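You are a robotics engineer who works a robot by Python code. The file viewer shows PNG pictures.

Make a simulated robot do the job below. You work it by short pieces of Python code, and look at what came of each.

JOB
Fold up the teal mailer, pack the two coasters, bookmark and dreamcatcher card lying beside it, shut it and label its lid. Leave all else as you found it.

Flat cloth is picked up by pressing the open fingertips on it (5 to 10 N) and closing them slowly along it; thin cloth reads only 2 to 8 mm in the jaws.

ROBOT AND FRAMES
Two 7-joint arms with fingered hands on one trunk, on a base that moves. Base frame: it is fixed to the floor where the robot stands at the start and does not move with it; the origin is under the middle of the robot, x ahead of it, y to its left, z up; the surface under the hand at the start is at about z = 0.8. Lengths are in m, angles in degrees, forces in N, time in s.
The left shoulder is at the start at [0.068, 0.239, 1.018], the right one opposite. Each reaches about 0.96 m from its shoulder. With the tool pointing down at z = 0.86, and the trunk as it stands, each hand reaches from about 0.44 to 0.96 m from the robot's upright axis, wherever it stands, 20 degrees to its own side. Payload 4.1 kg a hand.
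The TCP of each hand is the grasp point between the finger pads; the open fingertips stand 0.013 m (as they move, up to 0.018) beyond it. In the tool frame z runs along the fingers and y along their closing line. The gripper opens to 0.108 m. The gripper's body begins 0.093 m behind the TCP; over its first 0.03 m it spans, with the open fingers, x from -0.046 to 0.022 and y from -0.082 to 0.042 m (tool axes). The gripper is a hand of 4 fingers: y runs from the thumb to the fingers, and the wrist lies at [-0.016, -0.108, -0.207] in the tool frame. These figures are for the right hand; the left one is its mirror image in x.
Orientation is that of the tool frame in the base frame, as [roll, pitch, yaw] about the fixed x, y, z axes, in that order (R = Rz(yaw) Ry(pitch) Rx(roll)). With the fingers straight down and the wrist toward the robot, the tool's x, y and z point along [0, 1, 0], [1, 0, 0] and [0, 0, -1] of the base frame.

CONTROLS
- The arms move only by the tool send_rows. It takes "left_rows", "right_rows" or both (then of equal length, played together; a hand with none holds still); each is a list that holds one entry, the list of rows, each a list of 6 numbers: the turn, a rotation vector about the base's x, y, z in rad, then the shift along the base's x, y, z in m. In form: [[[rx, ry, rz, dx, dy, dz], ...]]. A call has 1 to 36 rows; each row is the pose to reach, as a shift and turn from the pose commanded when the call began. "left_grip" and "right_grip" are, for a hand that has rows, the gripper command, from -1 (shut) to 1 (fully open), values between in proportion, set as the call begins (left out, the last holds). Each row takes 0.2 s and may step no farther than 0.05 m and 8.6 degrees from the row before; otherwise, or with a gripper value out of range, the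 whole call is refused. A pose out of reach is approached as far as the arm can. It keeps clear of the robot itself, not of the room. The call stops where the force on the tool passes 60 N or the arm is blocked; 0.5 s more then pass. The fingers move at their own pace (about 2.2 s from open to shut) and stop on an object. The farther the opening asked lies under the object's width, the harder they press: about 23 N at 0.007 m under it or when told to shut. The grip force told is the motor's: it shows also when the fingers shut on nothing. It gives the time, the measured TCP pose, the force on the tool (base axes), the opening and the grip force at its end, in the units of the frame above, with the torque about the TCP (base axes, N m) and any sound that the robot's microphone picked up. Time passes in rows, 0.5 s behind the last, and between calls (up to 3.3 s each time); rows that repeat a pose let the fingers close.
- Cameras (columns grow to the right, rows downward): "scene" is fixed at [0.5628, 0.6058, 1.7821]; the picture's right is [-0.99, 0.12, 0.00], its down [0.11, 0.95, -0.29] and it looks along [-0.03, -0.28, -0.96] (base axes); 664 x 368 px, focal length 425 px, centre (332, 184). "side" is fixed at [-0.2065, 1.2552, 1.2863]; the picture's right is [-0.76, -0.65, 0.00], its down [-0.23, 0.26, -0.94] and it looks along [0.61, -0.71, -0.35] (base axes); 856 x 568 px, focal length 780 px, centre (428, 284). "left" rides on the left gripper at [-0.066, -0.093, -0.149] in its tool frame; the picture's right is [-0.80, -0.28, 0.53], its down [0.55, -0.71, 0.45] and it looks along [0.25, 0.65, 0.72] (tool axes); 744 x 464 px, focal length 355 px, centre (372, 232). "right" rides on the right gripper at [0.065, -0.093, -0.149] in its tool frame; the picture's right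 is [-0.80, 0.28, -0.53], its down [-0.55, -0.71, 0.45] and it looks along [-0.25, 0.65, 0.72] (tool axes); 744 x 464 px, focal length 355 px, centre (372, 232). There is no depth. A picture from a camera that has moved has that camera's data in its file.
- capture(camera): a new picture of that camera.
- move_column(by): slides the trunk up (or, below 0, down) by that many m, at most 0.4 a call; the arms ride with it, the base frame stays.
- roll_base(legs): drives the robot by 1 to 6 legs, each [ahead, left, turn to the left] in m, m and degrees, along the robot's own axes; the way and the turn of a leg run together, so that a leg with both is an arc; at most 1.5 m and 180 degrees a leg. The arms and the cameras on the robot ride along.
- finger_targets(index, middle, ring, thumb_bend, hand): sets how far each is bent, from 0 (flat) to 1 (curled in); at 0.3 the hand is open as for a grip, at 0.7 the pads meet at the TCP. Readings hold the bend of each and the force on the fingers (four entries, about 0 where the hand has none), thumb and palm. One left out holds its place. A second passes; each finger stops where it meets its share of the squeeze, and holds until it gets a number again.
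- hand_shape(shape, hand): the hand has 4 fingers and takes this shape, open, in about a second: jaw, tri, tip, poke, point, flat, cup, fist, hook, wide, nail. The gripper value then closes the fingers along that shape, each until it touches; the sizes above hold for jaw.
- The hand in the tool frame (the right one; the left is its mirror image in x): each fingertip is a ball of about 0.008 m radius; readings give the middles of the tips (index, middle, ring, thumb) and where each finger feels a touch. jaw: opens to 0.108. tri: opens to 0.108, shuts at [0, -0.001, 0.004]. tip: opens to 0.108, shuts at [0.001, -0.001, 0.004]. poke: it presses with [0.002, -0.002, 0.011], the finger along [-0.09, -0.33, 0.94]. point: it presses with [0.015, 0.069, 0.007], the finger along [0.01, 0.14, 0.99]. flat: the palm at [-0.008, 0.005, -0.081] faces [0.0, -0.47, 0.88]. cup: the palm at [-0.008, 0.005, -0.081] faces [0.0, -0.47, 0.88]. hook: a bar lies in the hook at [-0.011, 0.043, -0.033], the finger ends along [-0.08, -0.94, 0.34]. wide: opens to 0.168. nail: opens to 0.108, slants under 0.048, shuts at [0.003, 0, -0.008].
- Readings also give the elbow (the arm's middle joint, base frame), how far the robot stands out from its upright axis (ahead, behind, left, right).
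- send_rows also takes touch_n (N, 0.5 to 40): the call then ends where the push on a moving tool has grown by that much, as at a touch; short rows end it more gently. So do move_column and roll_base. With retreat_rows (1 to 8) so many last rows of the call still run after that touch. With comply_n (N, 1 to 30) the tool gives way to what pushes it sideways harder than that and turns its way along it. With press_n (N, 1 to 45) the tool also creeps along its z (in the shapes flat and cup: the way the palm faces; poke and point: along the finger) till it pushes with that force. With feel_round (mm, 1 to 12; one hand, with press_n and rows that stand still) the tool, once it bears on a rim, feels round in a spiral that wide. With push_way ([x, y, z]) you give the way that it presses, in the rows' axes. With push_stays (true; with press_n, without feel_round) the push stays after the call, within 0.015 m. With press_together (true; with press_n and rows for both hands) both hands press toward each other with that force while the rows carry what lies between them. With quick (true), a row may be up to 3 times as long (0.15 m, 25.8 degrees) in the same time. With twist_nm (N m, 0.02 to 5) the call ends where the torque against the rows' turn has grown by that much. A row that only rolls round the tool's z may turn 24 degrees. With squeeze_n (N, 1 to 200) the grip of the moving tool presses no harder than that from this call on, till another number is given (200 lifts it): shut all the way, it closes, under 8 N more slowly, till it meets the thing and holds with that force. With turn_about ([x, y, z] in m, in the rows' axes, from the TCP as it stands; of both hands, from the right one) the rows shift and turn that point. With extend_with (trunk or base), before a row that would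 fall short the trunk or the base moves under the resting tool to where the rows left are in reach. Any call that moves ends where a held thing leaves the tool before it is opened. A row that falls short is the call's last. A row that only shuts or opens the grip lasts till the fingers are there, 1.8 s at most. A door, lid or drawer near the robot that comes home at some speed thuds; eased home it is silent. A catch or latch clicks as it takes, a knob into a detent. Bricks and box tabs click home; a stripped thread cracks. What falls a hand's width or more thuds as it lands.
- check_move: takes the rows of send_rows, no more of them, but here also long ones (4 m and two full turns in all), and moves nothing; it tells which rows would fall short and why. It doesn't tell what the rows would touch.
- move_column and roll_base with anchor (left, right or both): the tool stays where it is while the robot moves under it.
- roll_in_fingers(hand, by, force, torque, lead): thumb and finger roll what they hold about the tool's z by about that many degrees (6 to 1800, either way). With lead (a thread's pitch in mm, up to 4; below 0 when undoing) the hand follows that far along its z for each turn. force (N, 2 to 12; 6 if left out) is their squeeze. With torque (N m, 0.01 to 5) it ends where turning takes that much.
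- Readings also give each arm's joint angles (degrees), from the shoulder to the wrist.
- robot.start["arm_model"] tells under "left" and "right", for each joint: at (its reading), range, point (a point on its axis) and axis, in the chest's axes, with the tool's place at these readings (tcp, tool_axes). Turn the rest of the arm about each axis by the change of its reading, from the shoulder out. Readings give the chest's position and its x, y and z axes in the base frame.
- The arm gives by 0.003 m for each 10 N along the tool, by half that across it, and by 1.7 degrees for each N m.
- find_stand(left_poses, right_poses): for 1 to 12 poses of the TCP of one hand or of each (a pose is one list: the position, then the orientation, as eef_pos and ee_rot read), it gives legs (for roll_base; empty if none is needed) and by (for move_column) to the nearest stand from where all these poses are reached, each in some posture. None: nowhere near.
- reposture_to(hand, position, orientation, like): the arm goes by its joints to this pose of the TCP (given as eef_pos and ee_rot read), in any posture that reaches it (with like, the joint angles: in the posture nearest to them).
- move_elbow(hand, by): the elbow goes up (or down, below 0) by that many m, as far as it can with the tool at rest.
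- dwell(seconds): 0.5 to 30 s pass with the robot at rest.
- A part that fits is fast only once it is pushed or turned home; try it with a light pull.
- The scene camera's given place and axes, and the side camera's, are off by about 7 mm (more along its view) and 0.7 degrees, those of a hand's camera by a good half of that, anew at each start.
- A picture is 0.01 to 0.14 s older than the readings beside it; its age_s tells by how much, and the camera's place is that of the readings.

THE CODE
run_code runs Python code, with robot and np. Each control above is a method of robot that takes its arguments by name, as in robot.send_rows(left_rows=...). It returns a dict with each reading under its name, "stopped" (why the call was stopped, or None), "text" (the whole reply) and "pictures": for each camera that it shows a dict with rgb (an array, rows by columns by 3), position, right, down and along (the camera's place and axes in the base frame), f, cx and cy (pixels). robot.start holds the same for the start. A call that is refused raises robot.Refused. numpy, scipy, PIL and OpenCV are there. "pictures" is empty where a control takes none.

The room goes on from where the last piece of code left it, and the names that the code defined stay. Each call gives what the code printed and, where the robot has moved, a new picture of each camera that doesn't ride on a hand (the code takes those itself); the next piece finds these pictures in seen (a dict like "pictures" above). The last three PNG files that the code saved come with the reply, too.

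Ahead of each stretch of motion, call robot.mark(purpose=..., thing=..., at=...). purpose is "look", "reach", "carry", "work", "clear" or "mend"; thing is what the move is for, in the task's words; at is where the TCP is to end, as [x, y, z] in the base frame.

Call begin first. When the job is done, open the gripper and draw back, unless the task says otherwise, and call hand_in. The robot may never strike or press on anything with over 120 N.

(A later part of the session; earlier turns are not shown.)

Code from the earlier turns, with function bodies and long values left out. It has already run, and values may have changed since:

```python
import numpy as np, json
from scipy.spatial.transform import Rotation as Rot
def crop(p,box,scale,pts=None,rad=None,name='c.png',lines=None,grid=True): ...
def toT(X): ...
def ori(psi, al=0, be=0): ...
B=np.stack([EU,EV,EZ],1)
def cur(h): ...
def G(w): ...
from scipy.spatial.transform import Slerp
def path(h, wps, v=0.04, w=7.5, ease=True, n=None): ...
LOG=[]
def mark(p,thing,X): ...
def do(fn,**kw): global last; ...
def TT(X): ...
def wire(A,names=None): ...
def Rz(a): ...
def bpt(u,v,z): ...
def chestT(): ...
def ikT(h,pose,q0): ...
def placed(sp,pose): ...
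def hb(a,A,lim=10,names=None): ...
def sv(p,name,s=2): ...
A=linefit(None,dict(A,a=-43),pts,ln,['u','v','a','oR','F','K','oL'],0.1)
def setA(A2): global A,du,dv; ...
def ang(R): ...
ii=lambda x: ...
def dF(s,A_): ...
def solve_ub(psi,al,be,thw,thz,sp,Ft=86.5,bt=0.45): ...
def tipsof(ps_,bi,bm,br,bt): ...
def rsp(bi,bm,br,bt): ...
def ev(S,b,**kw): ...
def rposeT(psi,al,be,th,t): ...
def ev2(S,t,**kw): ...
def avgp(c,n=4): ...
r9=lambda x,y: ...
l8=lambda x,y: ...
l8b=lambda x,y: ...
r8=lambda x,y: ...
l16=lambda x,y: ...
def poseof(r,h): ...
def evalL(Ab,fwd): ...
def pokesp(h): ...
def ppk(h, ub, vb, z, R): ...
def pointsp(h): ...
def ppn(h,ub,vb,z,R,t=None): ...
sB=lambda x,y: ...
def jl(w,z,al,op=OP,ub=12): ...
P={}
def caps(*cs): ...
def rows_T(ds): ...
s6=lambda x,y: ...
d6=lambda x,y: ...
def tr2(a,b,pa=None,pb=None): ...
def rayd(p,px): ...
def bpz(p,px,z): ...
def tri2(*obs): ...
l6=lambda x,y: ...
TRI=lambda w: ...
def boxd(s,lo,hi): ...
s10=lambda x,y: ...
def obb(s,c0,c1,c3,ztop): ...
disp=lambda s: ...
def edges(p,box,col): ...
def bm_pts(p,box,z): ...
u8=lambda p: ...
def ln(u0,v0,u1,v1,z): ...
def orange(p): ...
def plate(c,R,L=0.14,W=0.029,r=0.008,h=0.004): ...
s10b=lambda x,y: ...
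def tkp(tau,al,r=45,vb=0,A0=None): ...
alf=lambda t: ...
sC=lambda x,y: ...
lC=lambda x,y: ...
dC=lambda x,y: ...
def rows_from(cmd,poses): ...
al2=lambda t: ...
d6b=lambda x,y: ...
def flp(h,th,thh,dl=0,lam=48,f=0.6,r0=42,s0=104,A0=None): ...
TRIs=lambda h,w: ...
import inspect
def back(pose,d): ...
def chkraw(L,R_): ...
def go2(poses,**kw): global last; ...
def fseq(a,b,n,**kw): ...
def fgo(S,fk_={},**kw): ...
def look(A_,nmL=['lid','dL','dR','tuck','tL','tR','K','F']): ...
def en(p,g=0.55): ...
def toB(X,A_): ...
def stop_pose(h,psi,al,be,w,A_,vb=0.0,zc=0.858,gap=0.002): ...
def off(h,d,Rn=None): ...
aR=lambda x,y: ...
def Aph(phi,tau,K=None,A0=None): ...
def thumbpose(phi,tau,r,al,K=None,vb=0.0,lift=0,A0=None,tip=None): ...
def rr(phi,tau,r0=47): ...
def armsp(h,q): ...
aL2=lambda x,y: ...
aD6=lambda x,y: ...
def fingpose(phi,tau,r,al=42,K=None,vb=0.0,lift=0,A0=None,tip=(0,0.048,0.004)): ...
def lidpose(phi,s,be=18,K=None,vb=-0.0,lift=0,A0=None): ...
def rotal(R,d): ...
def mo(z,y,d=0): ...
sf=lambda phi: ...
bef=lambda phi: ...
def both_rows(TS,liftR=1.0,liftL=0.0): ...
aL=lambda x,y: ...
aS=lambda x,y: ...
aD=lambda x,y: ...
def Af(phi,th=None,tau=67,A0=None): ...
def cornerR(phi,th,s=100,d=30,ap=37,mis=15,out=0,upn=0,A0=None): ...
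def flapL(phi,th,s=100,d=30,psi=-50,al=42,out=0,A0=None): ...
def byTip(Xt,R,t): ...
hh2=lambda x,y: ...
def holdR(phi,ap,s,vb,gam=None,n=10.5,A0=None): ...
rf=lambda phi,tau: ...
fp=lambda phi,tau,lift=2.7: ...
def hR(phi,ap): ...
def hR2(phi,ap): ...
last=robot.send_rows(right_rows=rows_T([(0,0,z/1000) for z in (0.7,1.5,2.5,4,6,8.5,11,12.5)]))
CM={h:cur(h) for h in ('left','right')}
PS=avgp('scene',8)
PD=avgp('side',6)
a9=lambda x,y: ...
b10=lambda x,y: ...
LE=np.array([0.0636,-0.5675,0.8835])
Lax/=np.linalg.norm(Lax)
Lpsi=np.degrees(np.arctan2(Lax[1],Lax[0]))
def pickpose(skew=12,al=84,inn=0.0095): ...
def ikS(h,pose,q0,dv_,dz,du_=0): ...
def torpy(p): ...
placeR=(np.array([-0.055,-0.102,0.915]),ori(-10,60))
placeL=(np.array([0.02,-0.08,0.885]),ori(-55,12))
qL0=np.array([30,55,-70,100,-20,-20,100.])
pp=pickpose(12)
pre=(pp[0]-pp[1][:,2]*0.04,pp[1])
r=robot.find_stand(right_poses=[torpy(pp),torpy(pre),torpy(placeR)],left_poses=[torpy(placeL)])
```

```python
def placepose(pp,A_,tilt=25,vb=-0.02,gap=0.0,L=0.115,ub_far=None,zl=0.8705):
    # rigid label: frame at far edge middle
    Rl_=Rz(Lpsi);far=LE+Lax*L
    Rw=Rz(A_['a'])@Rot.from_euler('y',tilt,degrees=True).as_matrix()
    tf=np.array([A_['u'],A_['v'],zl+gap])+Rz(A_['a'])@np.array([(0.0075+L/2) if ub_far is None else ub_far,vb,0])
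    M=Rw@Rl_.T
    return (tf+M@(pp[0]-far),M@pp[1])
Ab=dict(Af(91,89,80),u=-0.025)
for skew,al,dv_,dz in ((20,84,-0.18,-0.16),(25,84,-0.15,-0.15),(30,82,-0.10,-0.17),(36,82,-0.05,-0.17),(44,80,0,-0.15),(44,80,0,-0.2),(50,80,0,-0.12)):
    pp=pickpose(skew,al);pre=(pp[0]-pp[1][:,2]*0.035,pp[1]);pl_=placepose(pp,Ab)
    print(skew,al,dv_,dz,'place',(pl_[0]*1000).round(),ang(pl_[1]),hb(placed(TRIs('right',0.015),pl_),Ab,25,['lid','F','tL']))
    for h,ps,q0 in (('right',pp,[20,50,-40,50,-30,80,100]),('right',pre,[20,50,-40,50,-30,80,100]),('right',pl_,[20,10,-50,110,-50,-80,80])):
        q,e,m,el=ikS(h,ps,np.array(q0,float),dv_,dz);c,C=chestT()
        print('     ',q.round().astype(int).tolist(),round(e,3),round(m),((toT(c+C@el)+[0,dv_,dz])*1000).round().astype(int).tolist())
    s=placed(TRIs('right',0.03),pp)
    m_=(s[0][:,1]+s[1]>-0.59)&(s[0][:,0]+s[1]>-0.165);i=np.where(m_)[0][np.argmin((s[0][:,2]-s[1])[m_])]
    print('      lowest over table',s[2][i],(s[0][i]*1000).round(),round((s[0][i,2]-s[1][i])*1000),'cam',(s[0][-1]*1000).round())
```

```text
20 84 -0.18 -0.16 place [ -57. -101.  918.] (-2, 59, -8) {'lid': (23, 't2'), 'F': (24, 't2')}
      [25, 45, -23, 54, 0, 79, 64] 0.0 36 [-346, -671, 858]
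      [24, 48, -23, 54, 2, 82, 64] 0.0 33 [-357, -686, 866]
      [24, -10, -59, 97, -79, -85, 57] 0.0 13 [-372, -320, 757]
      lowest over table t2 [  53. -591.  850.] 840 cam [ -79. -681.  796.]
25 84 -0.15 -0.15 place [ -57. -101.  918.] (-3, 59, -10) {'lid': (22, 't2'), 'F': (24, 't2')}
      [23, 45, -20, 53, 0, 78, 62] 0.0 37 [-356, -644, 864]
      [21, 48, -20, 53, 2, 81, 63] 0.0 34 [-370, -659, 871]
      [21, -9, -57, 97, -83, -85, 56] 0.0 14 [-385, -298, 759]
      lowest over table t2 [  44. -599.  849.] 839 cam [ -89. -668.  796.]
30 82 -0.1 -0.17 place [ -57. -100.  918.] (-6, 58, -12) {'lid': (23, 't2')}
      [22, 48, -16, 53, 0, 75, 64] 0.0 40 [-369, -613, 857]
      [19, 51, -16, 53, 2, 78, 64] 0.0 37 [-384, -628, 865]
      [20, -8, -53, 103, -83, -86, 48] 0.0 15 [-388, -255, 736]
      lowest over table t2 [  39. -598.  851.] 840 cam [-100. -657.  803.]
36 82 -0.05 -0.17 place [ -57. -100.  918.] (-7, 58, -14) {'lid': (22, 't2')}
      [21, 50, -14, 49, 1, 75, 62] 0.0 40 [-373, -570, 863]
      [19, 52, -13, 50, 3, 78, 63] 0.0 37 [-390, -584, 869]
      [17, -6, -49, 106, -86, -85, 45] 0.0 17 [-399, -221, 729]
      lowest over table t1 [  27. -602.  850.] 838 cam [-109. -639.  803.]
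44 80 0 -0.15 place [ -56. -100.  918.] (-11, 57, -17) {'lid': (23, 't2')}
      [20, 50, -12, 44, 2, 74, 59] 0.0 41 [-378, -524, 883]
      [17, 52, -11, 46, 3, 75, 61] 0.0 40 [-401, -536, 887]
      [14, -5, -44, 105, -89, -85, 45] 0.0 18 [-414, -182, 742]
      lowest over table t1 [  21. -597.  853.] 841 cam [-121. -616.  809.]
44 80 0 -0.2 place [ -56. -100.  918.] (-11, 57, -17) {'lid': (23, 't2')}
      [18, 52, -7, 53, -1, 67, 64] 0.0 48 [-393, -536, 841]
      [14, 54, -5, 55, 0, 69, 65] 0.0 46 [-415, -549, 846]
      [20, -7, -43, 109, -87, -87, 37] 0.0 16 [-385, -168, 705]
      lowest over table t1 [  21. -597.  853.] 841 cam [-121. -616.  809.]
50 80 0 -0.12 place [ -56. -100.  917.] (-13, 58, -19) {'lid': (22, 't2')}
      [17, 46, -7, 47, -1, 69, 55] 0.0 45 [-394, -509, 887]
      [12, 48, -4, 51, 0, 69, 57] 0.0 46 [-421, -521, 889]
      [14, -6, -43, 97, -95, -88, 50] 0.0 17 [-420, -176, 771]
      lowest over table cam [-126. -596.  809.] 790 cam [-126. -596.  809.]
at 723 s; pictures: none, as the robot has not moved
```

```python
setA(dict(A,u=-0.0785,v=-0.0815,a=1.7,K=85,F=86.5,lid=96.5,tuck=80,dL=89,dR=89))
Rp=Rz(A['a'])@ori(0,30);tm=np.array([0,0.0485,0.004])
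def fw(ub,z,vb=0.0): return (bpt(ub/1000,vb/1000,z)-Rp@tm,Rp)
pl,Rl=cur('left');CM['left']=(pl,Rl)
sll=Slerp([0,1],Rot.from_matrix([Rl,Rp]))
pL=path('left',[byTip(bpt(-0.106,-0.015,0.862),sll(0.6).as_matrix(),tm),fw(-93,0.845)],0.018,5)
nA=len(pL)
pL+=[fw(ub,0.845) for ub in (-89,-84,-77,-69,-60,-51,-43,-37,-34,-33)]
pp=pickpose(40,78)
pr,Rr=cur('right');CM['right']=(pr,Rr);slr=Slerp([0,1],Rot.from_matrix([Rr,pp[1]]))
pR=path('right',[(pr+[0,-0.03,0.055],slr(0.05).as_matrix()),(np.array([-0.06,-0.42,1.04]),slr(0.55).as_matrix())],0.03,7,True,len(pL))
for k,(a_,b_) in enumerate(zip(pL,pR)):
    A_=dict(A,u=A['u']+max(0,(toB(a_[0]+a_[1]@tm,A)[0,0]+0.0875)) if k>=nA else A['u'])
    sL=placed(TRIs('left',0.08),a_);sR=placed(TRIs('right',0.05),b_)
    th=np.array([l[0]=='t' for l in sL[2]])
    print((a_[0]*1000).round(),hb(sL,A_,10,['F','lid']),'thumb umax',round(((sL[0][:,0]+sL[1])[th&(sL[0][:,2]-sL[1]<0.805)].max(initial=-1))*1000),'|',(b_[0]*1000).round(),hb(sR,A_,20,['lid','tR']))
r=robot.check_move(left_rows=rows_from(CM['left'],pL),right_rows=rows_from(CM['right'],pR));print(r['text'][:100])
```

```text
[-224. -114.  852.] {} thumb umax -1000 | [-100. -171.  909.] {}
[-226. -105.  842.] {} thumb umax -256 | [-100. -181.  931.] {}
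[-225.  -96.  833.] {} thumb umax -256 | [-100. -193.  948.] {}
[-219.  -89.  827.] {} thumb umax -252 | [-100. -206.  961.] {}
[-215.  -86.  824.] {'F': (7, 'm2')} thumb umax -249 | [ -99. -221.  973.] {}
[-211.  -85.  824.] {'F': (3, 'm2')} thumb umax -245 | [ -97. -238.  985.] {}
[-206.  -85.  824.] {'F': (2, 'm2')} thumb umax -240 | [ -95. -255.  996.] {}
[-199.  -85.  824.] {'F': (2, 'm2')} thumb umax -233 | [ -92. -274. 1007.] {}
[-191.  -85.  824.] {'F': (2, 'm2')} thumb umax -225 | [ -88. -294. 1016.] {}
[-182.  -85.  824.] {'F': (2, 'm2')} thumb umax -216 | [ -83. -316. 1024.] {}
[-173.  -84.  824.] {'F': (2, 'm2')} thumb umax -207 | [ -78. -339. 1030.] {}
[-165.  -84.  824.] {'F': (2, 'm2')} thumb umax -199 | [ -73. -364. 1035.] {}
[-159.  -84.  824.] {'F': (2, 'm2')} thumb umax -193 | [ -67. -390. 1039.] {}
[-156.  -84.  824.] {'F': (2, 'm2')} thumb umax -190 | [ -62. -410. 1040.] {}
[-155.  -84.  824.] {'F': (2, 'm2')} thumb umax -189 | [ -60. -420. 1040.] {}
every row is in reach
left fingertips at the last pose, as now bent (base frame): [[0.384, 0.333, 0.
at 723 s; pictures: scene, side
```

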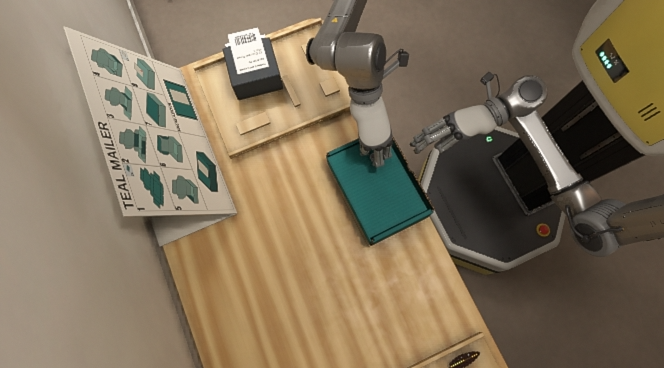

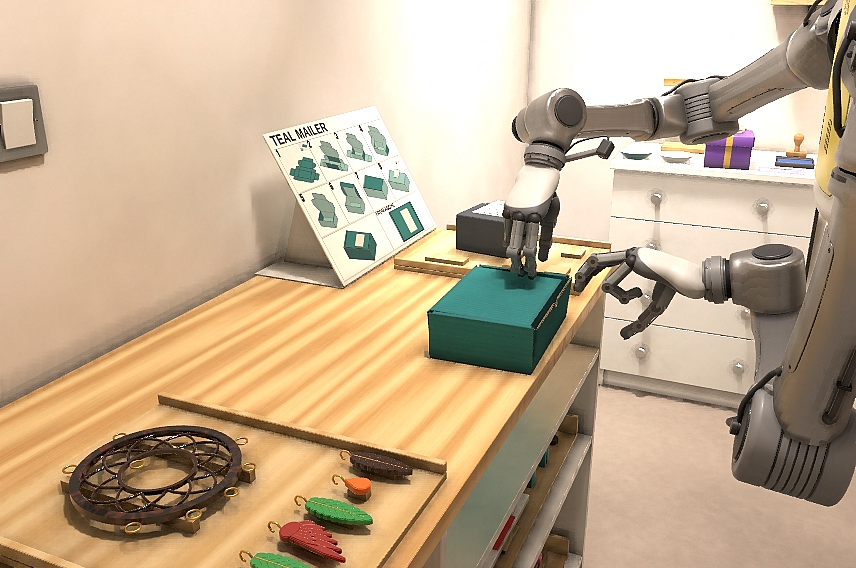

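```python
Rp=Rz(A['a'])@ori(0,37);sll=Slerp([0,1],Rot.from_matrix([Rl,Rp]))
pL=path('left',[byTip(bpt(-0.106,-0.015,0.860),sll(0.6).as_matrix(),tm),fw(-93,0.841)],0.018,5)
pL+=[fw(ub,0.841) for ub in (-89,-84,-77,-69,-60,-51,-43,-37,-34,-33)]
pR=path('right',[(pr+[0,-0.03,0.055],slr(0.05).as_matrix()),(np.array([-0.06,-0.42,1.04]),slr(0.55).as_matrix())],0.03,7,True,len(pL))
r=robot.check_move(left_rows=rows_from(CM['left'],pL),right_rows=rows_from(CM['right'],pR));print(r['text'][:60])
if 'every row is in reach' in r['text']:
    mark('mend','teal mailer, back from the table edge',pL[-1][0])
    go2({'left':pL,'right':pR})
    Ab=dict(A,u=A['u']+0.054)
    caps();PD=avgp('side')
    crop(en(PD,0.7),(380,230,585,380),6,name='a.png',lines=wire(Ab,['lid','F','oL']))
    sv(P['right'],'b.png',2)
    crop(P['scene'],(230,90,470,330),4,name='c.png',lines=wire(Ab,['lid','F','tL','tR']))
```

```text
every row is in reach
left fingertips at the last pose, as n
t 727.2 stopped: None
  left T [-154.5  -82.3  814.1] rot [143.2, 0.0, 108.4] F [-0.5  0.1  0.1] w 0.0789 ff [0.0, 0.9, 0.0, 0.0, 0.1, 0.2] q [11.0, 6.8, -76.9, 95.2, -61.8, -82.2, 87.3]
     touch T [None, [-105.7, -71.1, 857.5], None, None]
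  right T [ -59.4 -419.  1040.6] rot [139.6, 7.3, 166.3] F [ 0.1 -0.3  0.6] w 0.0502 ff [0.0, 0.0, 0.1, 0.0, 0.0, 0.1] q [0.4, 60.9, 3.3, 87.8, -44.7, 62.3, 91.6]
    left dev [-1.9  1.4 -0.9] torque [-0.02 -0.09 -0.03] gf 0.0 bend [0.4, 0.41, 0.95, 0.41]
    right dev [0.6 1.  0.6] torque [-0.01  0.02  0.01] gf 0.1 bend [0.52, 0.51, 0.95, 0.51]
at 727 s; pictures: scene, side, a.png, b.png, c.png
```

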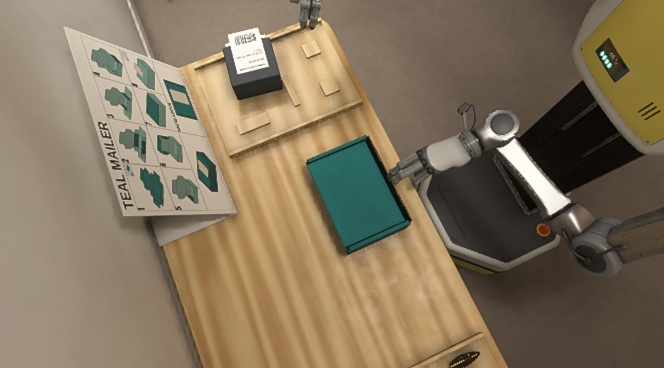

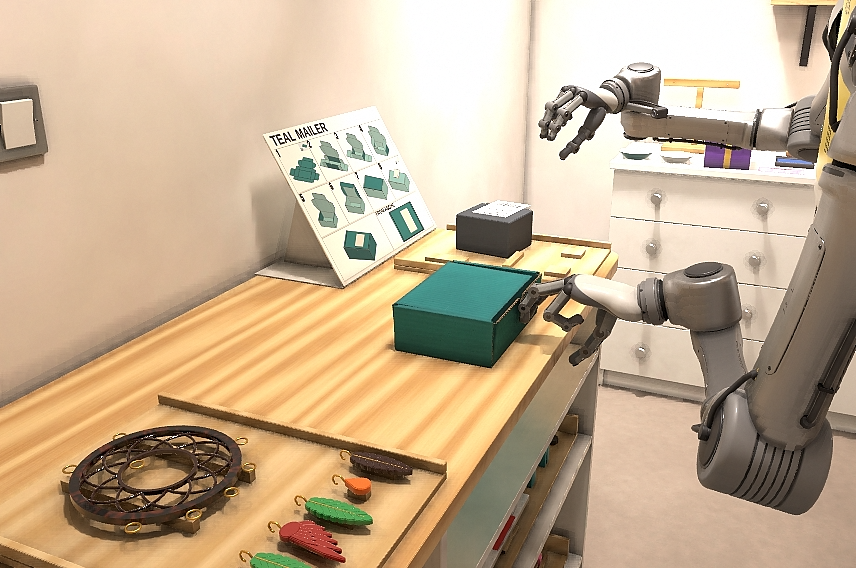

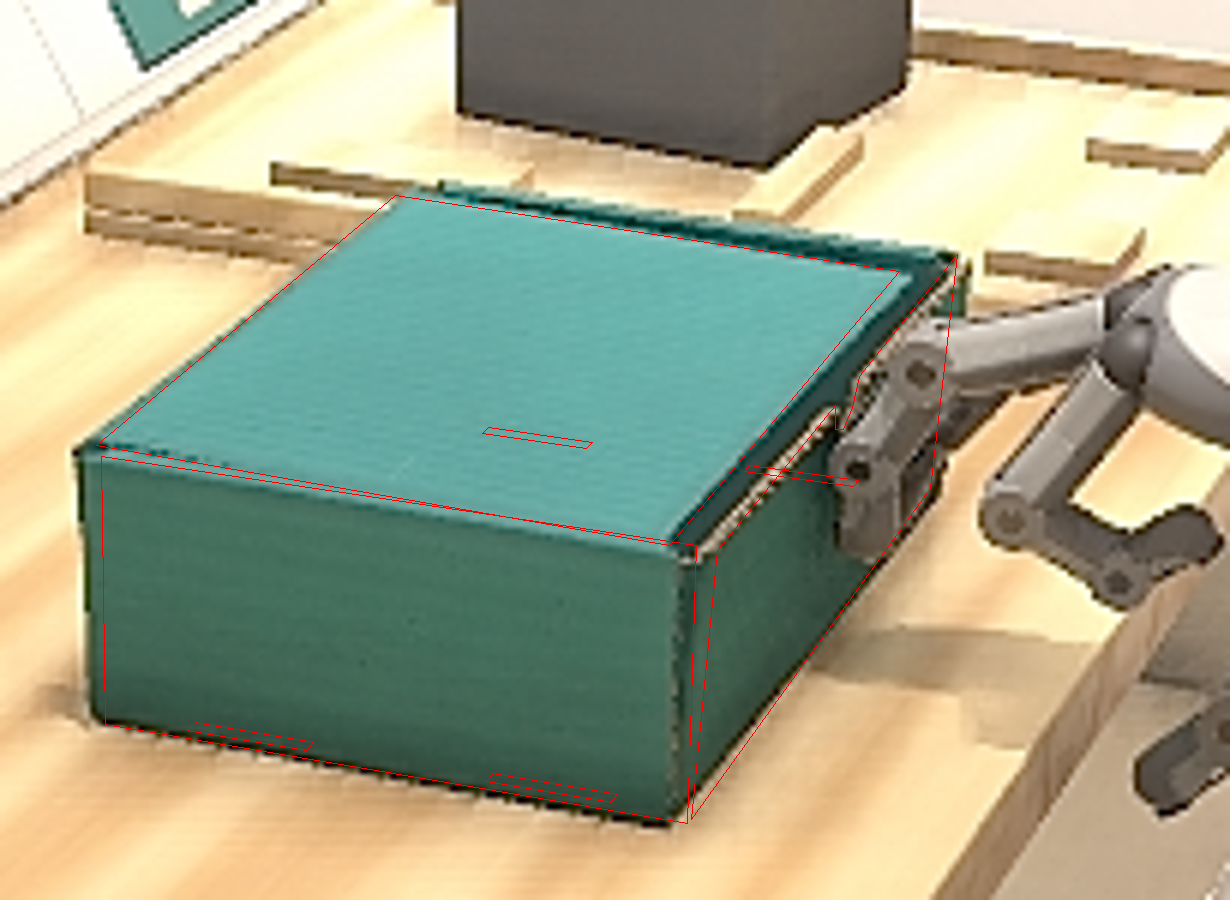

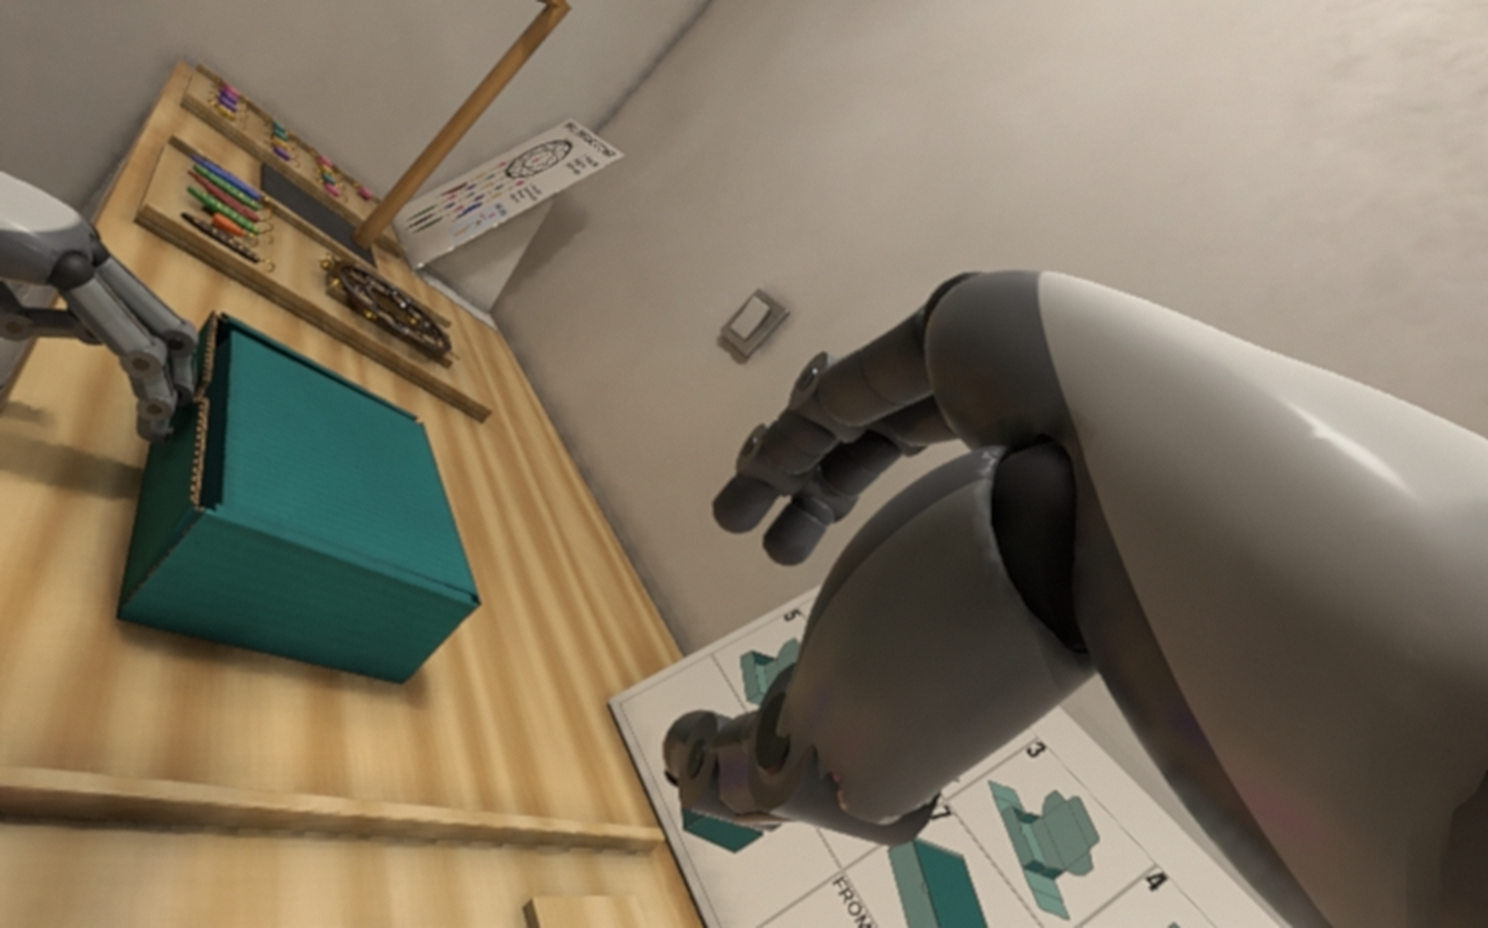

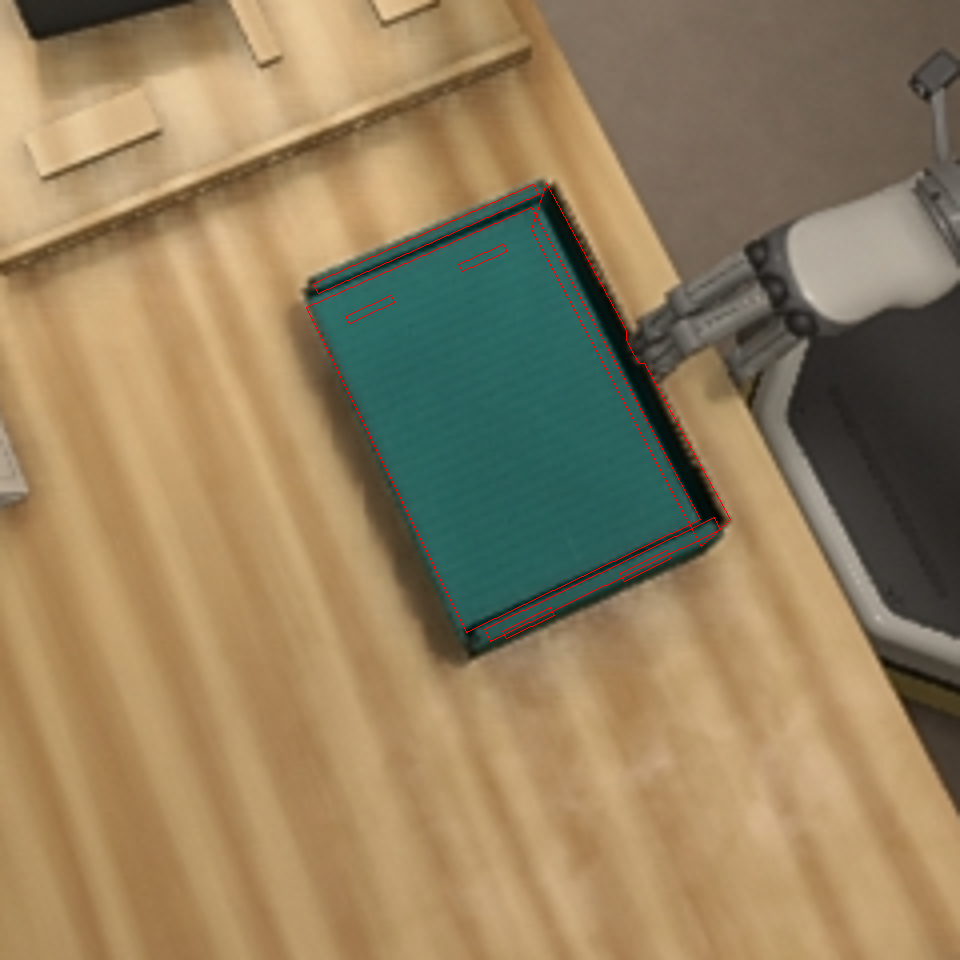

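```python
import inspect
caps()
sv(P['scene'],'a.png',2);sv(P['side'],'b.png',2);sv(P['right'],'c.png',2)
print(pp)
```

```text
(array([ 0.06257567, -0.56023789,  0.88520584]), array([[-0.66469764,  0.15533342,  0.73078628],
       [ 0.74711248,  0.13819841,  0.6501724 ],
       [ 0.        ,  0.9781476 , -0.20791169]]))
at 727 s; pictures: a.png, b.png, c.png
```

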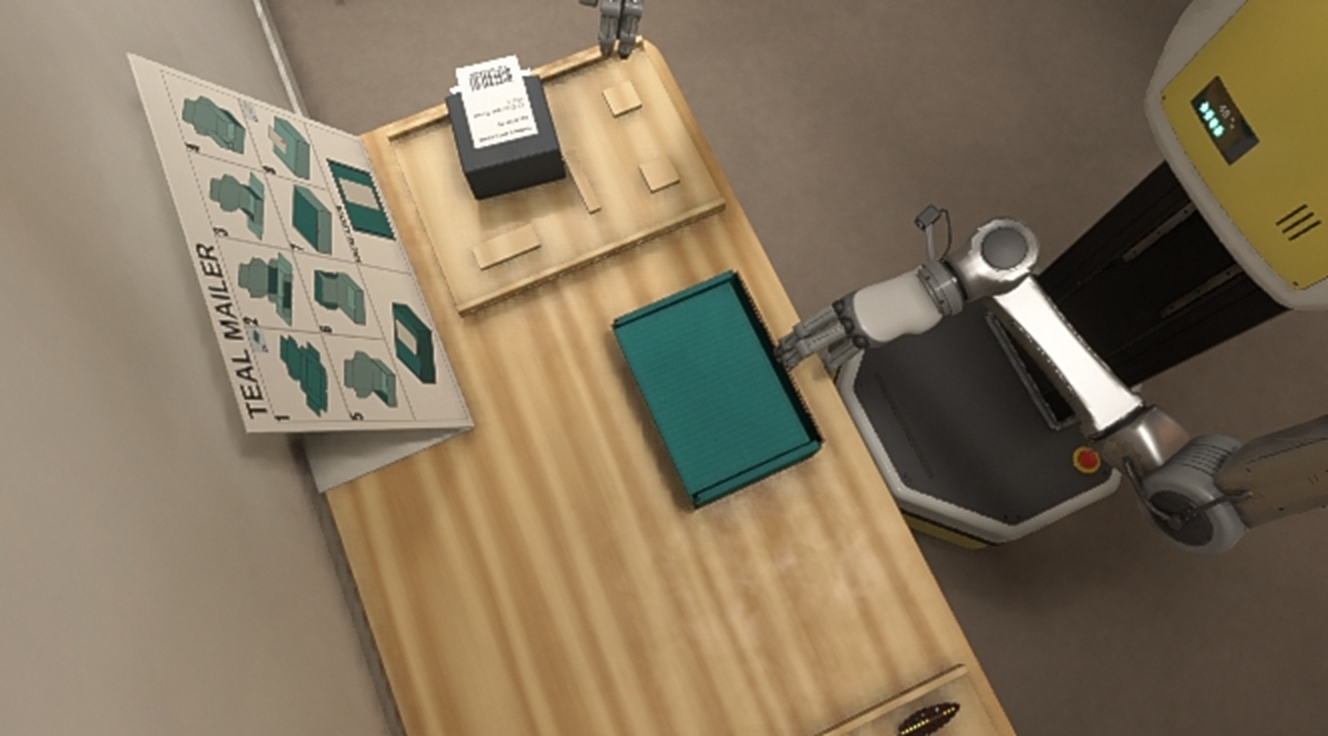

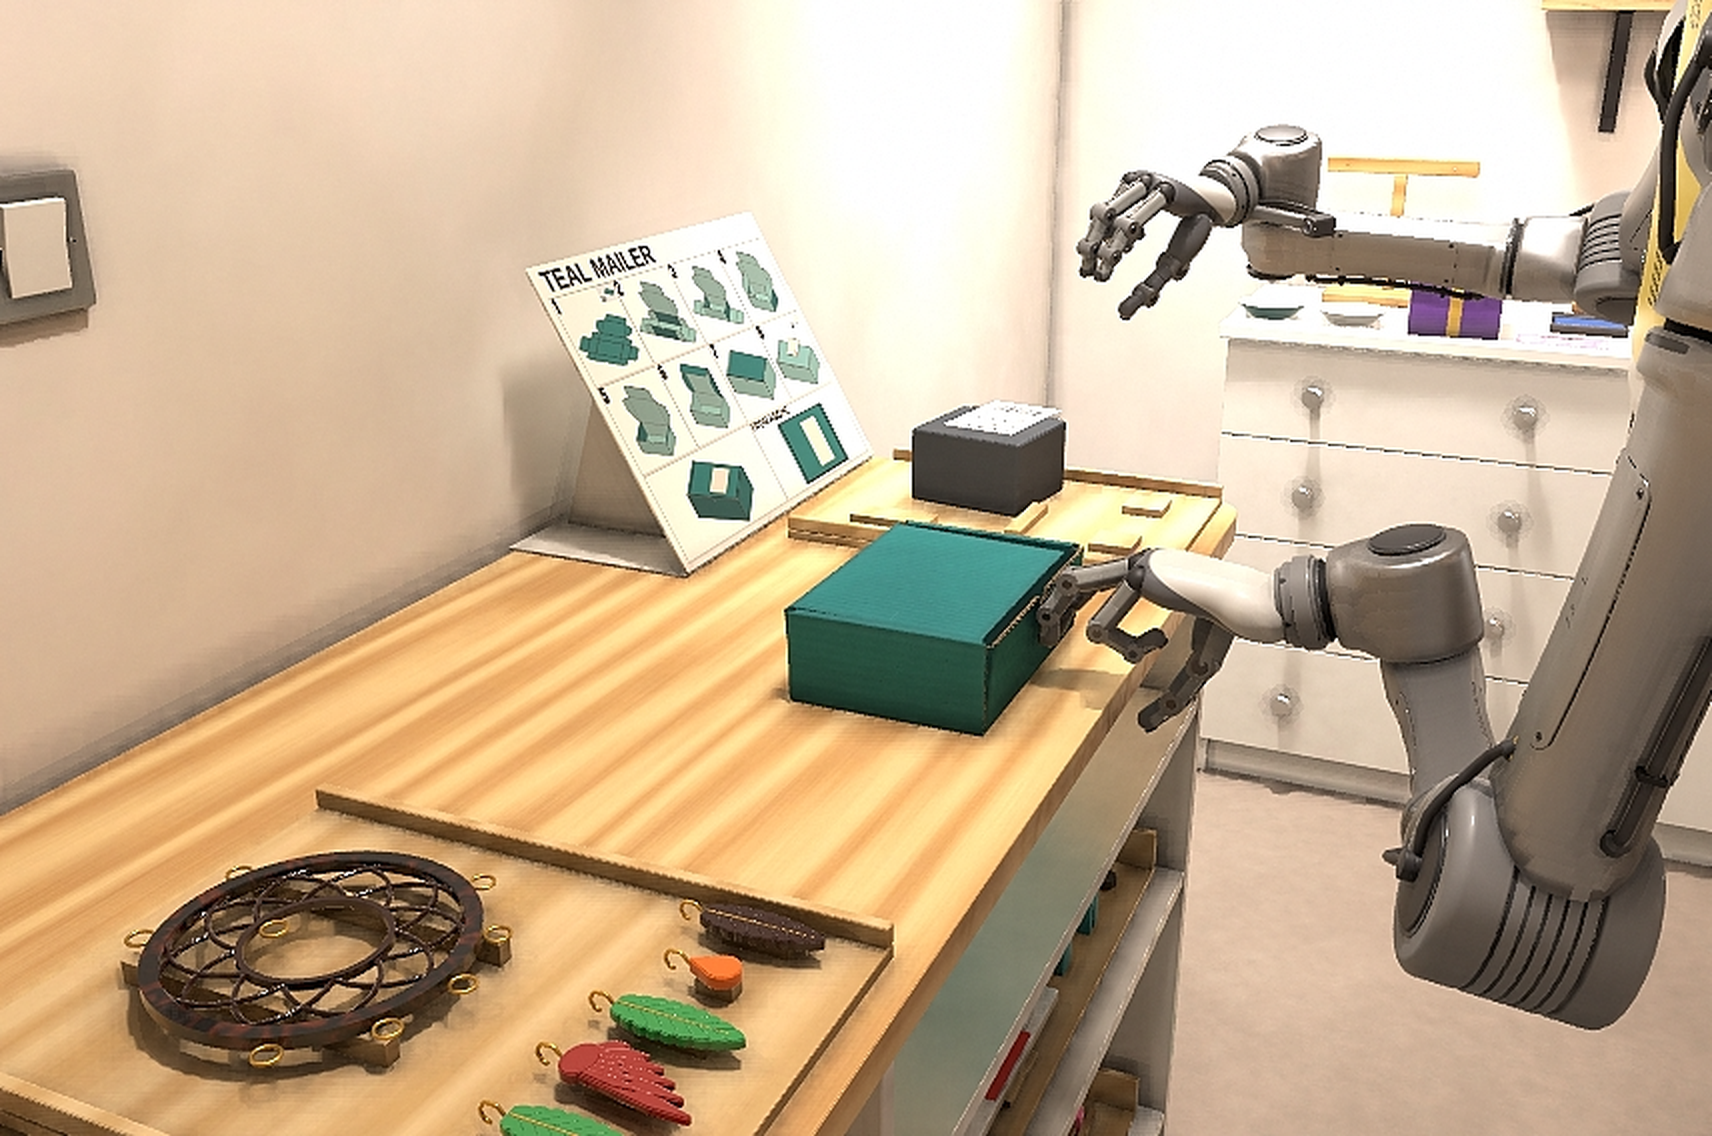

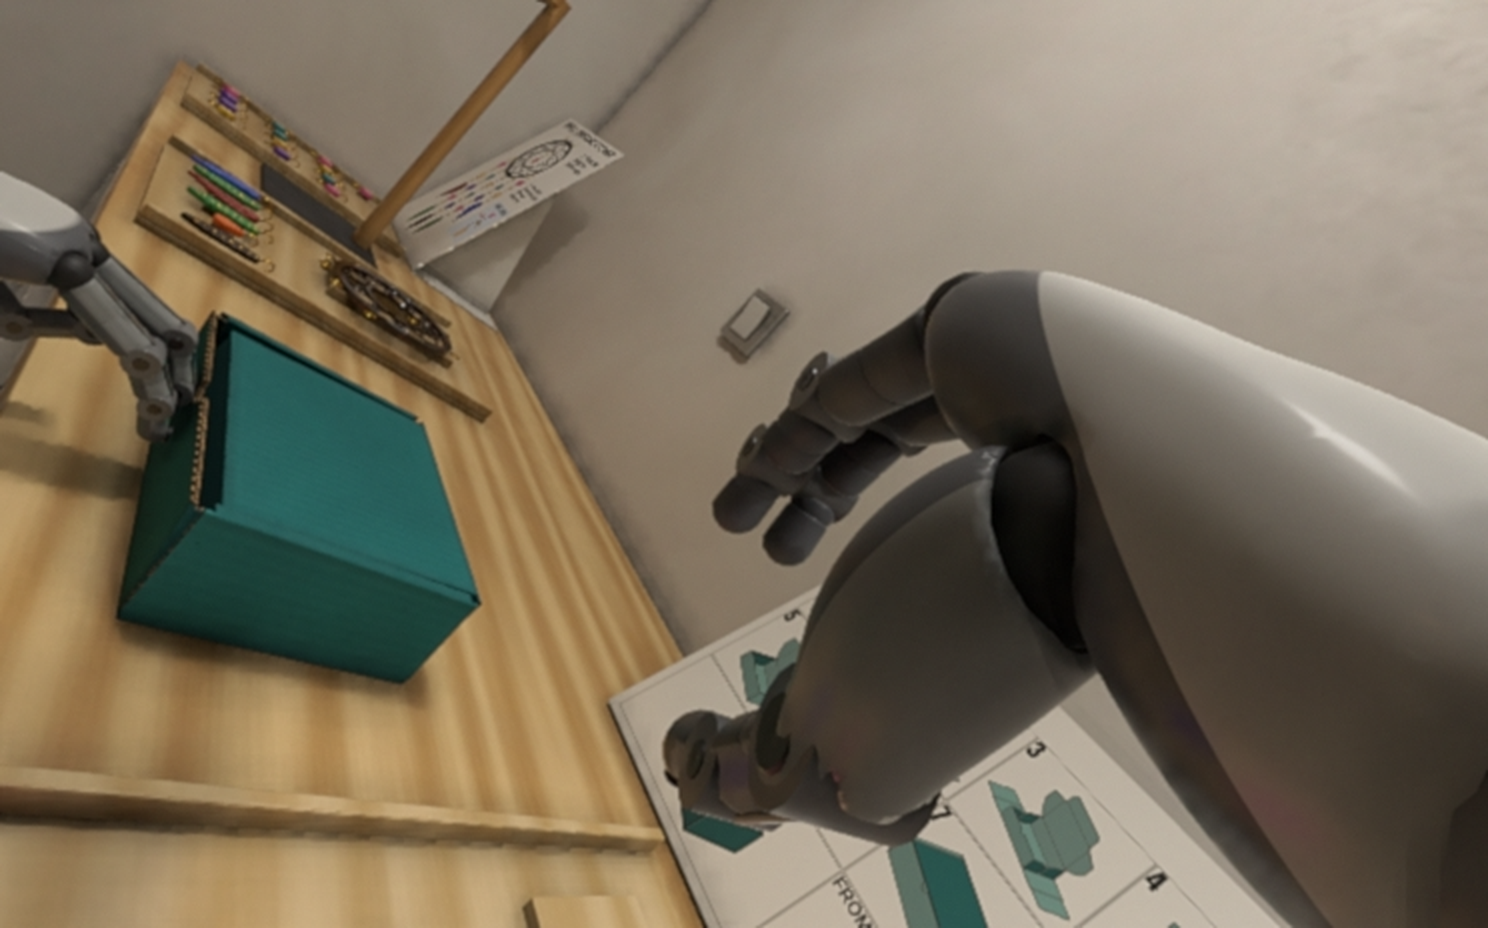

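```python
Ab=dict(A,u=-0.024,v=-0.0815,a=0.8)
print(Ab)
zt=pp[1][:,2].copy();zt[2]=0;zt/=np.linalg.norm(zt)
pre=(pp[0]-0.035*zt+[0,0,0.012],pp[1])
dz=0.15
wR=[(pre[0]+[0,0,dz],pre[1])]
l0=CM['left']
Ranc=ori(-55,12)
preL=(np.array([-0.02,0.0,0.935]),ori(-45,20))
wL=[(l0[0]+[-0.018,0,0.002],l0[1]),(l0[0]+[-0.035,0.005,0.06],l0[1]),(np.array([-0.14,-0.04,1.0]),ori(-20,30)),(preL[0]+[0,0,dz],preL[1])]
pr=path('right',wR,0.03,6);pl=path('left',wL,0.035,6)
print(len(pr),len(pl))
N=max(len(pr),len(pl))
pr=path('right',wR,0.03,6,n=N);pl=path('left',wL,0.035,6,n=N)
print(robot.check_move(left_rows=rows_from(CM['left'],pl),right_rows=rows_from(CM['right'],pr))['text'])
spL=TRIs('left',0.08)
for ps in pl: print((ps[0]*1000).round(), hb(placed(spL,ps),Ab,25))
qR=np.array(last['right_joint angles']);qL=np.array(last['left_joint angles'])
print(qR,qL)
print(ikT('right',pr[-1],qR));print(ikT('left',pl[-1],qL))
print(last['right_elbow'] if 'right_elbow' in last else [k for k in last])
```

```text
{'u': -0.024, 'v': -0.0815, 'a': 0.8, 'F': 86.5, 'z': 0, 'pitch': 0, 'roll': 0, 'K': 85, 'lid': 96.5, 'dL': 89, 'eKL': 90, 'eFL': 90, 'oL': 90, 'tL': 88, 'iL': 92, 'eKR': 90, 'eFR': 90, 'oR': 90, 'tR': 85.62759764824237, 'iR': 92, 'dR': 89, 'tuck': 80}
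9 13
every row is in reach
left fingertips at the last pose, as now bent (base frame): [[0.481, 0.417, 1.097], [0.49, 0.435, 1.096], [0.434, 0.484, 1.138], [0.408, 0.472, 1.065]]
right fingertips at the last pose, as now bent (base frame): [[0.667, -0.081, 1.078], [0.682, -0.09, 1.079], [0.66, -0.161, 1.052], [0.669, -0.1, 1.014]]
[-171.  -84.  817.] {'F': (21, 'i3')}
[-184.  -82.  844.] {}
[-188.  -78.  879.] {}
[-183.  -72.  910.] {}
[-172.  -62.  941.] {}
[-158.  -52.  970.] {}
[-143.  -42.  995.] {}
[-127.  -33. 1017.] {}
[-106.  -25. 1037.] {}
[ -81.  -17. 1055.] {}
[ -54.   -9. 1071.] {}
[ -31.   -3. 1081.] {}
[ -20.   -0. 1085.] {}
[  0.4  60.9   3.3  87.8 -44.7  62.3  91.6] [ 11.    6.8 -76.9  95.2 -61.8 -82.2  87.3]
(array([ 21.60827507,  52.26248678, -10.67832899,  38.35543922,
        -2.63616877,  81.47127201,  65.43385845]), np.float64(5.674332031705363e-16), np.float64(33.52872798798208), array([ 0.22084377, -0.52991313, -0.20561745]))
(array([ 52.86095653,  45.54394771, -53.75448922, 131.08841919,
        34.40670679, -62.68646277,  47.67232419]), np.float64(3.090882546173718e-16), np.float64(12.911580807608686), array([ 0.3738301 ,  0.44487549, -0.12924669]))
[0.1587, -0.2423, 1.0717]
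at 727 s; pictures: scene, side
```

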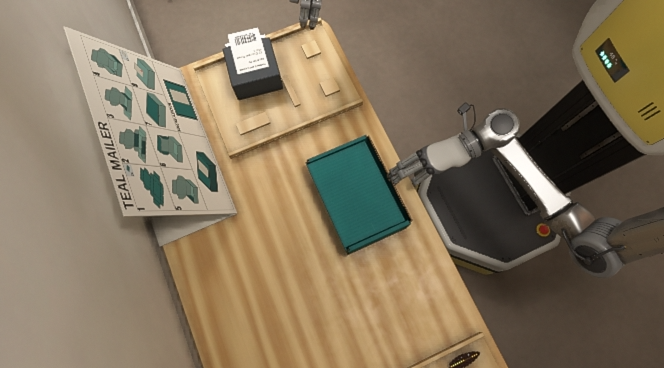

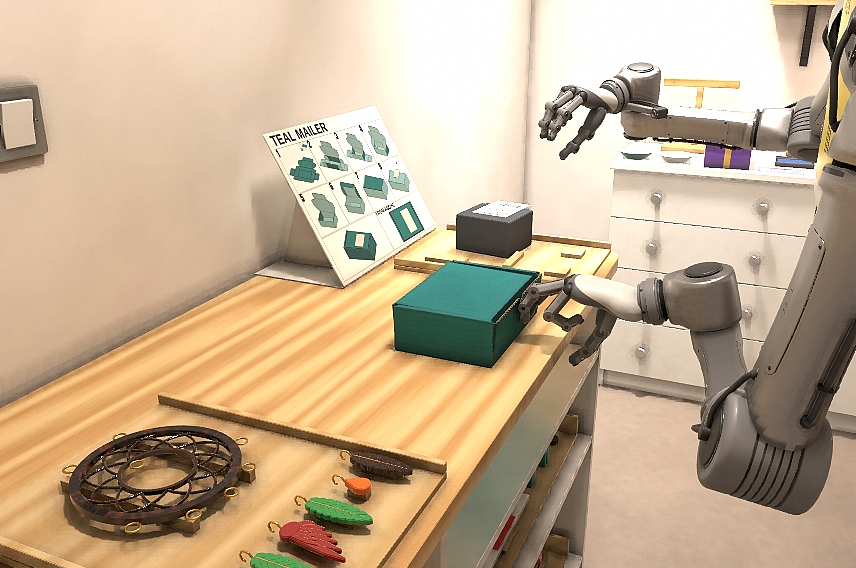

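```python
mark('reach','label',pp[0])
do('hand_shape',shape='tip',hand='right')
go2({'left':pl,'right':pr},right_grip=G(0.03),left_grip=G(0.004),squeeze_n=14)
print(last['right_fingertips'],last['left_fingertips'])
print({k:last[k] for k in last if 'chest' in k or 'elbow' in k})
caps();sv(P['right'],'c.png',2)
```

```text
t 728.1 stopped: None
  left T [-154.6  -82.3  813.7] rot [143.2, 0.2, 108.4] F [-0.8  0.4 -0.5] w 0.0787 ff [0.0, 0.8, 0.0, 0.1, 0.1, 0.0] q [11.0, 6.8, -76.9, 95.1, -61.8, -82.2, 87.4]
     touch T [None, [-104.2, -70.7, 858.6], None, None]
  right T [ -59.4 -419.1 1040.6] rot [139.6, 7.3, 166.3] F [0.3 0.3 0.2] w 0.0988 ff [0.0, 0.0, 0.0, 0.0, 0.1, 0.0] q [0.4, 60.9, 3.3, 87.8, -44.7, 62.3, 91.6]
t 731.8 stopped: None
  left T [-1.8600e+01  1.0000e+00  1.0849e+03] rot [160.0, 0.0, 61.9] F [0.6 0.6 0.5] w 0.0042 ff [0.0, 0.0, 0.0, 0.0, 0.1, 0.0] q [42.1, 30.4, -37.4, 131.5, 34.1, -78.1, 31.5]
  right T [  37.6 -583.9 1046.6] rot [102.0, -0.4, 148.6] F [ 0.1 -0.1  0. ] w 0.0283 ff [0.1, 0.0, 0.1, 0.1, 0.1, 0.0] q [23.5, 47.1, 6.1, 34.2, -20.5, 85.1, 71.6]
    left dev [ 1.4  1.  -0.1] torque [-0.   -0.01  0.  ] gf 0.0 bend [0.69, 0.68, 0.95, 0.68]
    right dev [ 1.2 -0.4 -0.6] torque [ 0.01 -0.   -0.02] gf 0.1 bend [0.58, 0.93, 0.95, 0.59]
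[[0.0004, 0.0222, 0.0041], [-0.0107, -0.0037, -0.0517], [-0.0273, -0.0083, -0.0595], [-0.0015, -0.0236, 0.0033]] [[-0.0089, 0.0103, 0.004], [0.0089, 0.0099, 0.0047], [0.0272, -0.0073, -0.06], [-0.0013, -0.0107, 0.0034]]
{'left_elbow': [0.1233, 0.7452, 1.0292], 'right_elbow': [0.2677, -0.1404, 1.0357], 'chest position': [-0.1038, 0.2764, 1.255], 'chest axes': [[0.9569, 0.2904, -0.0037], [-0.2904, 0.9569, 0.0017], [0.004, -0.0005, 1.0]]}
at 732 s; pictures: scene, side, c.png
```

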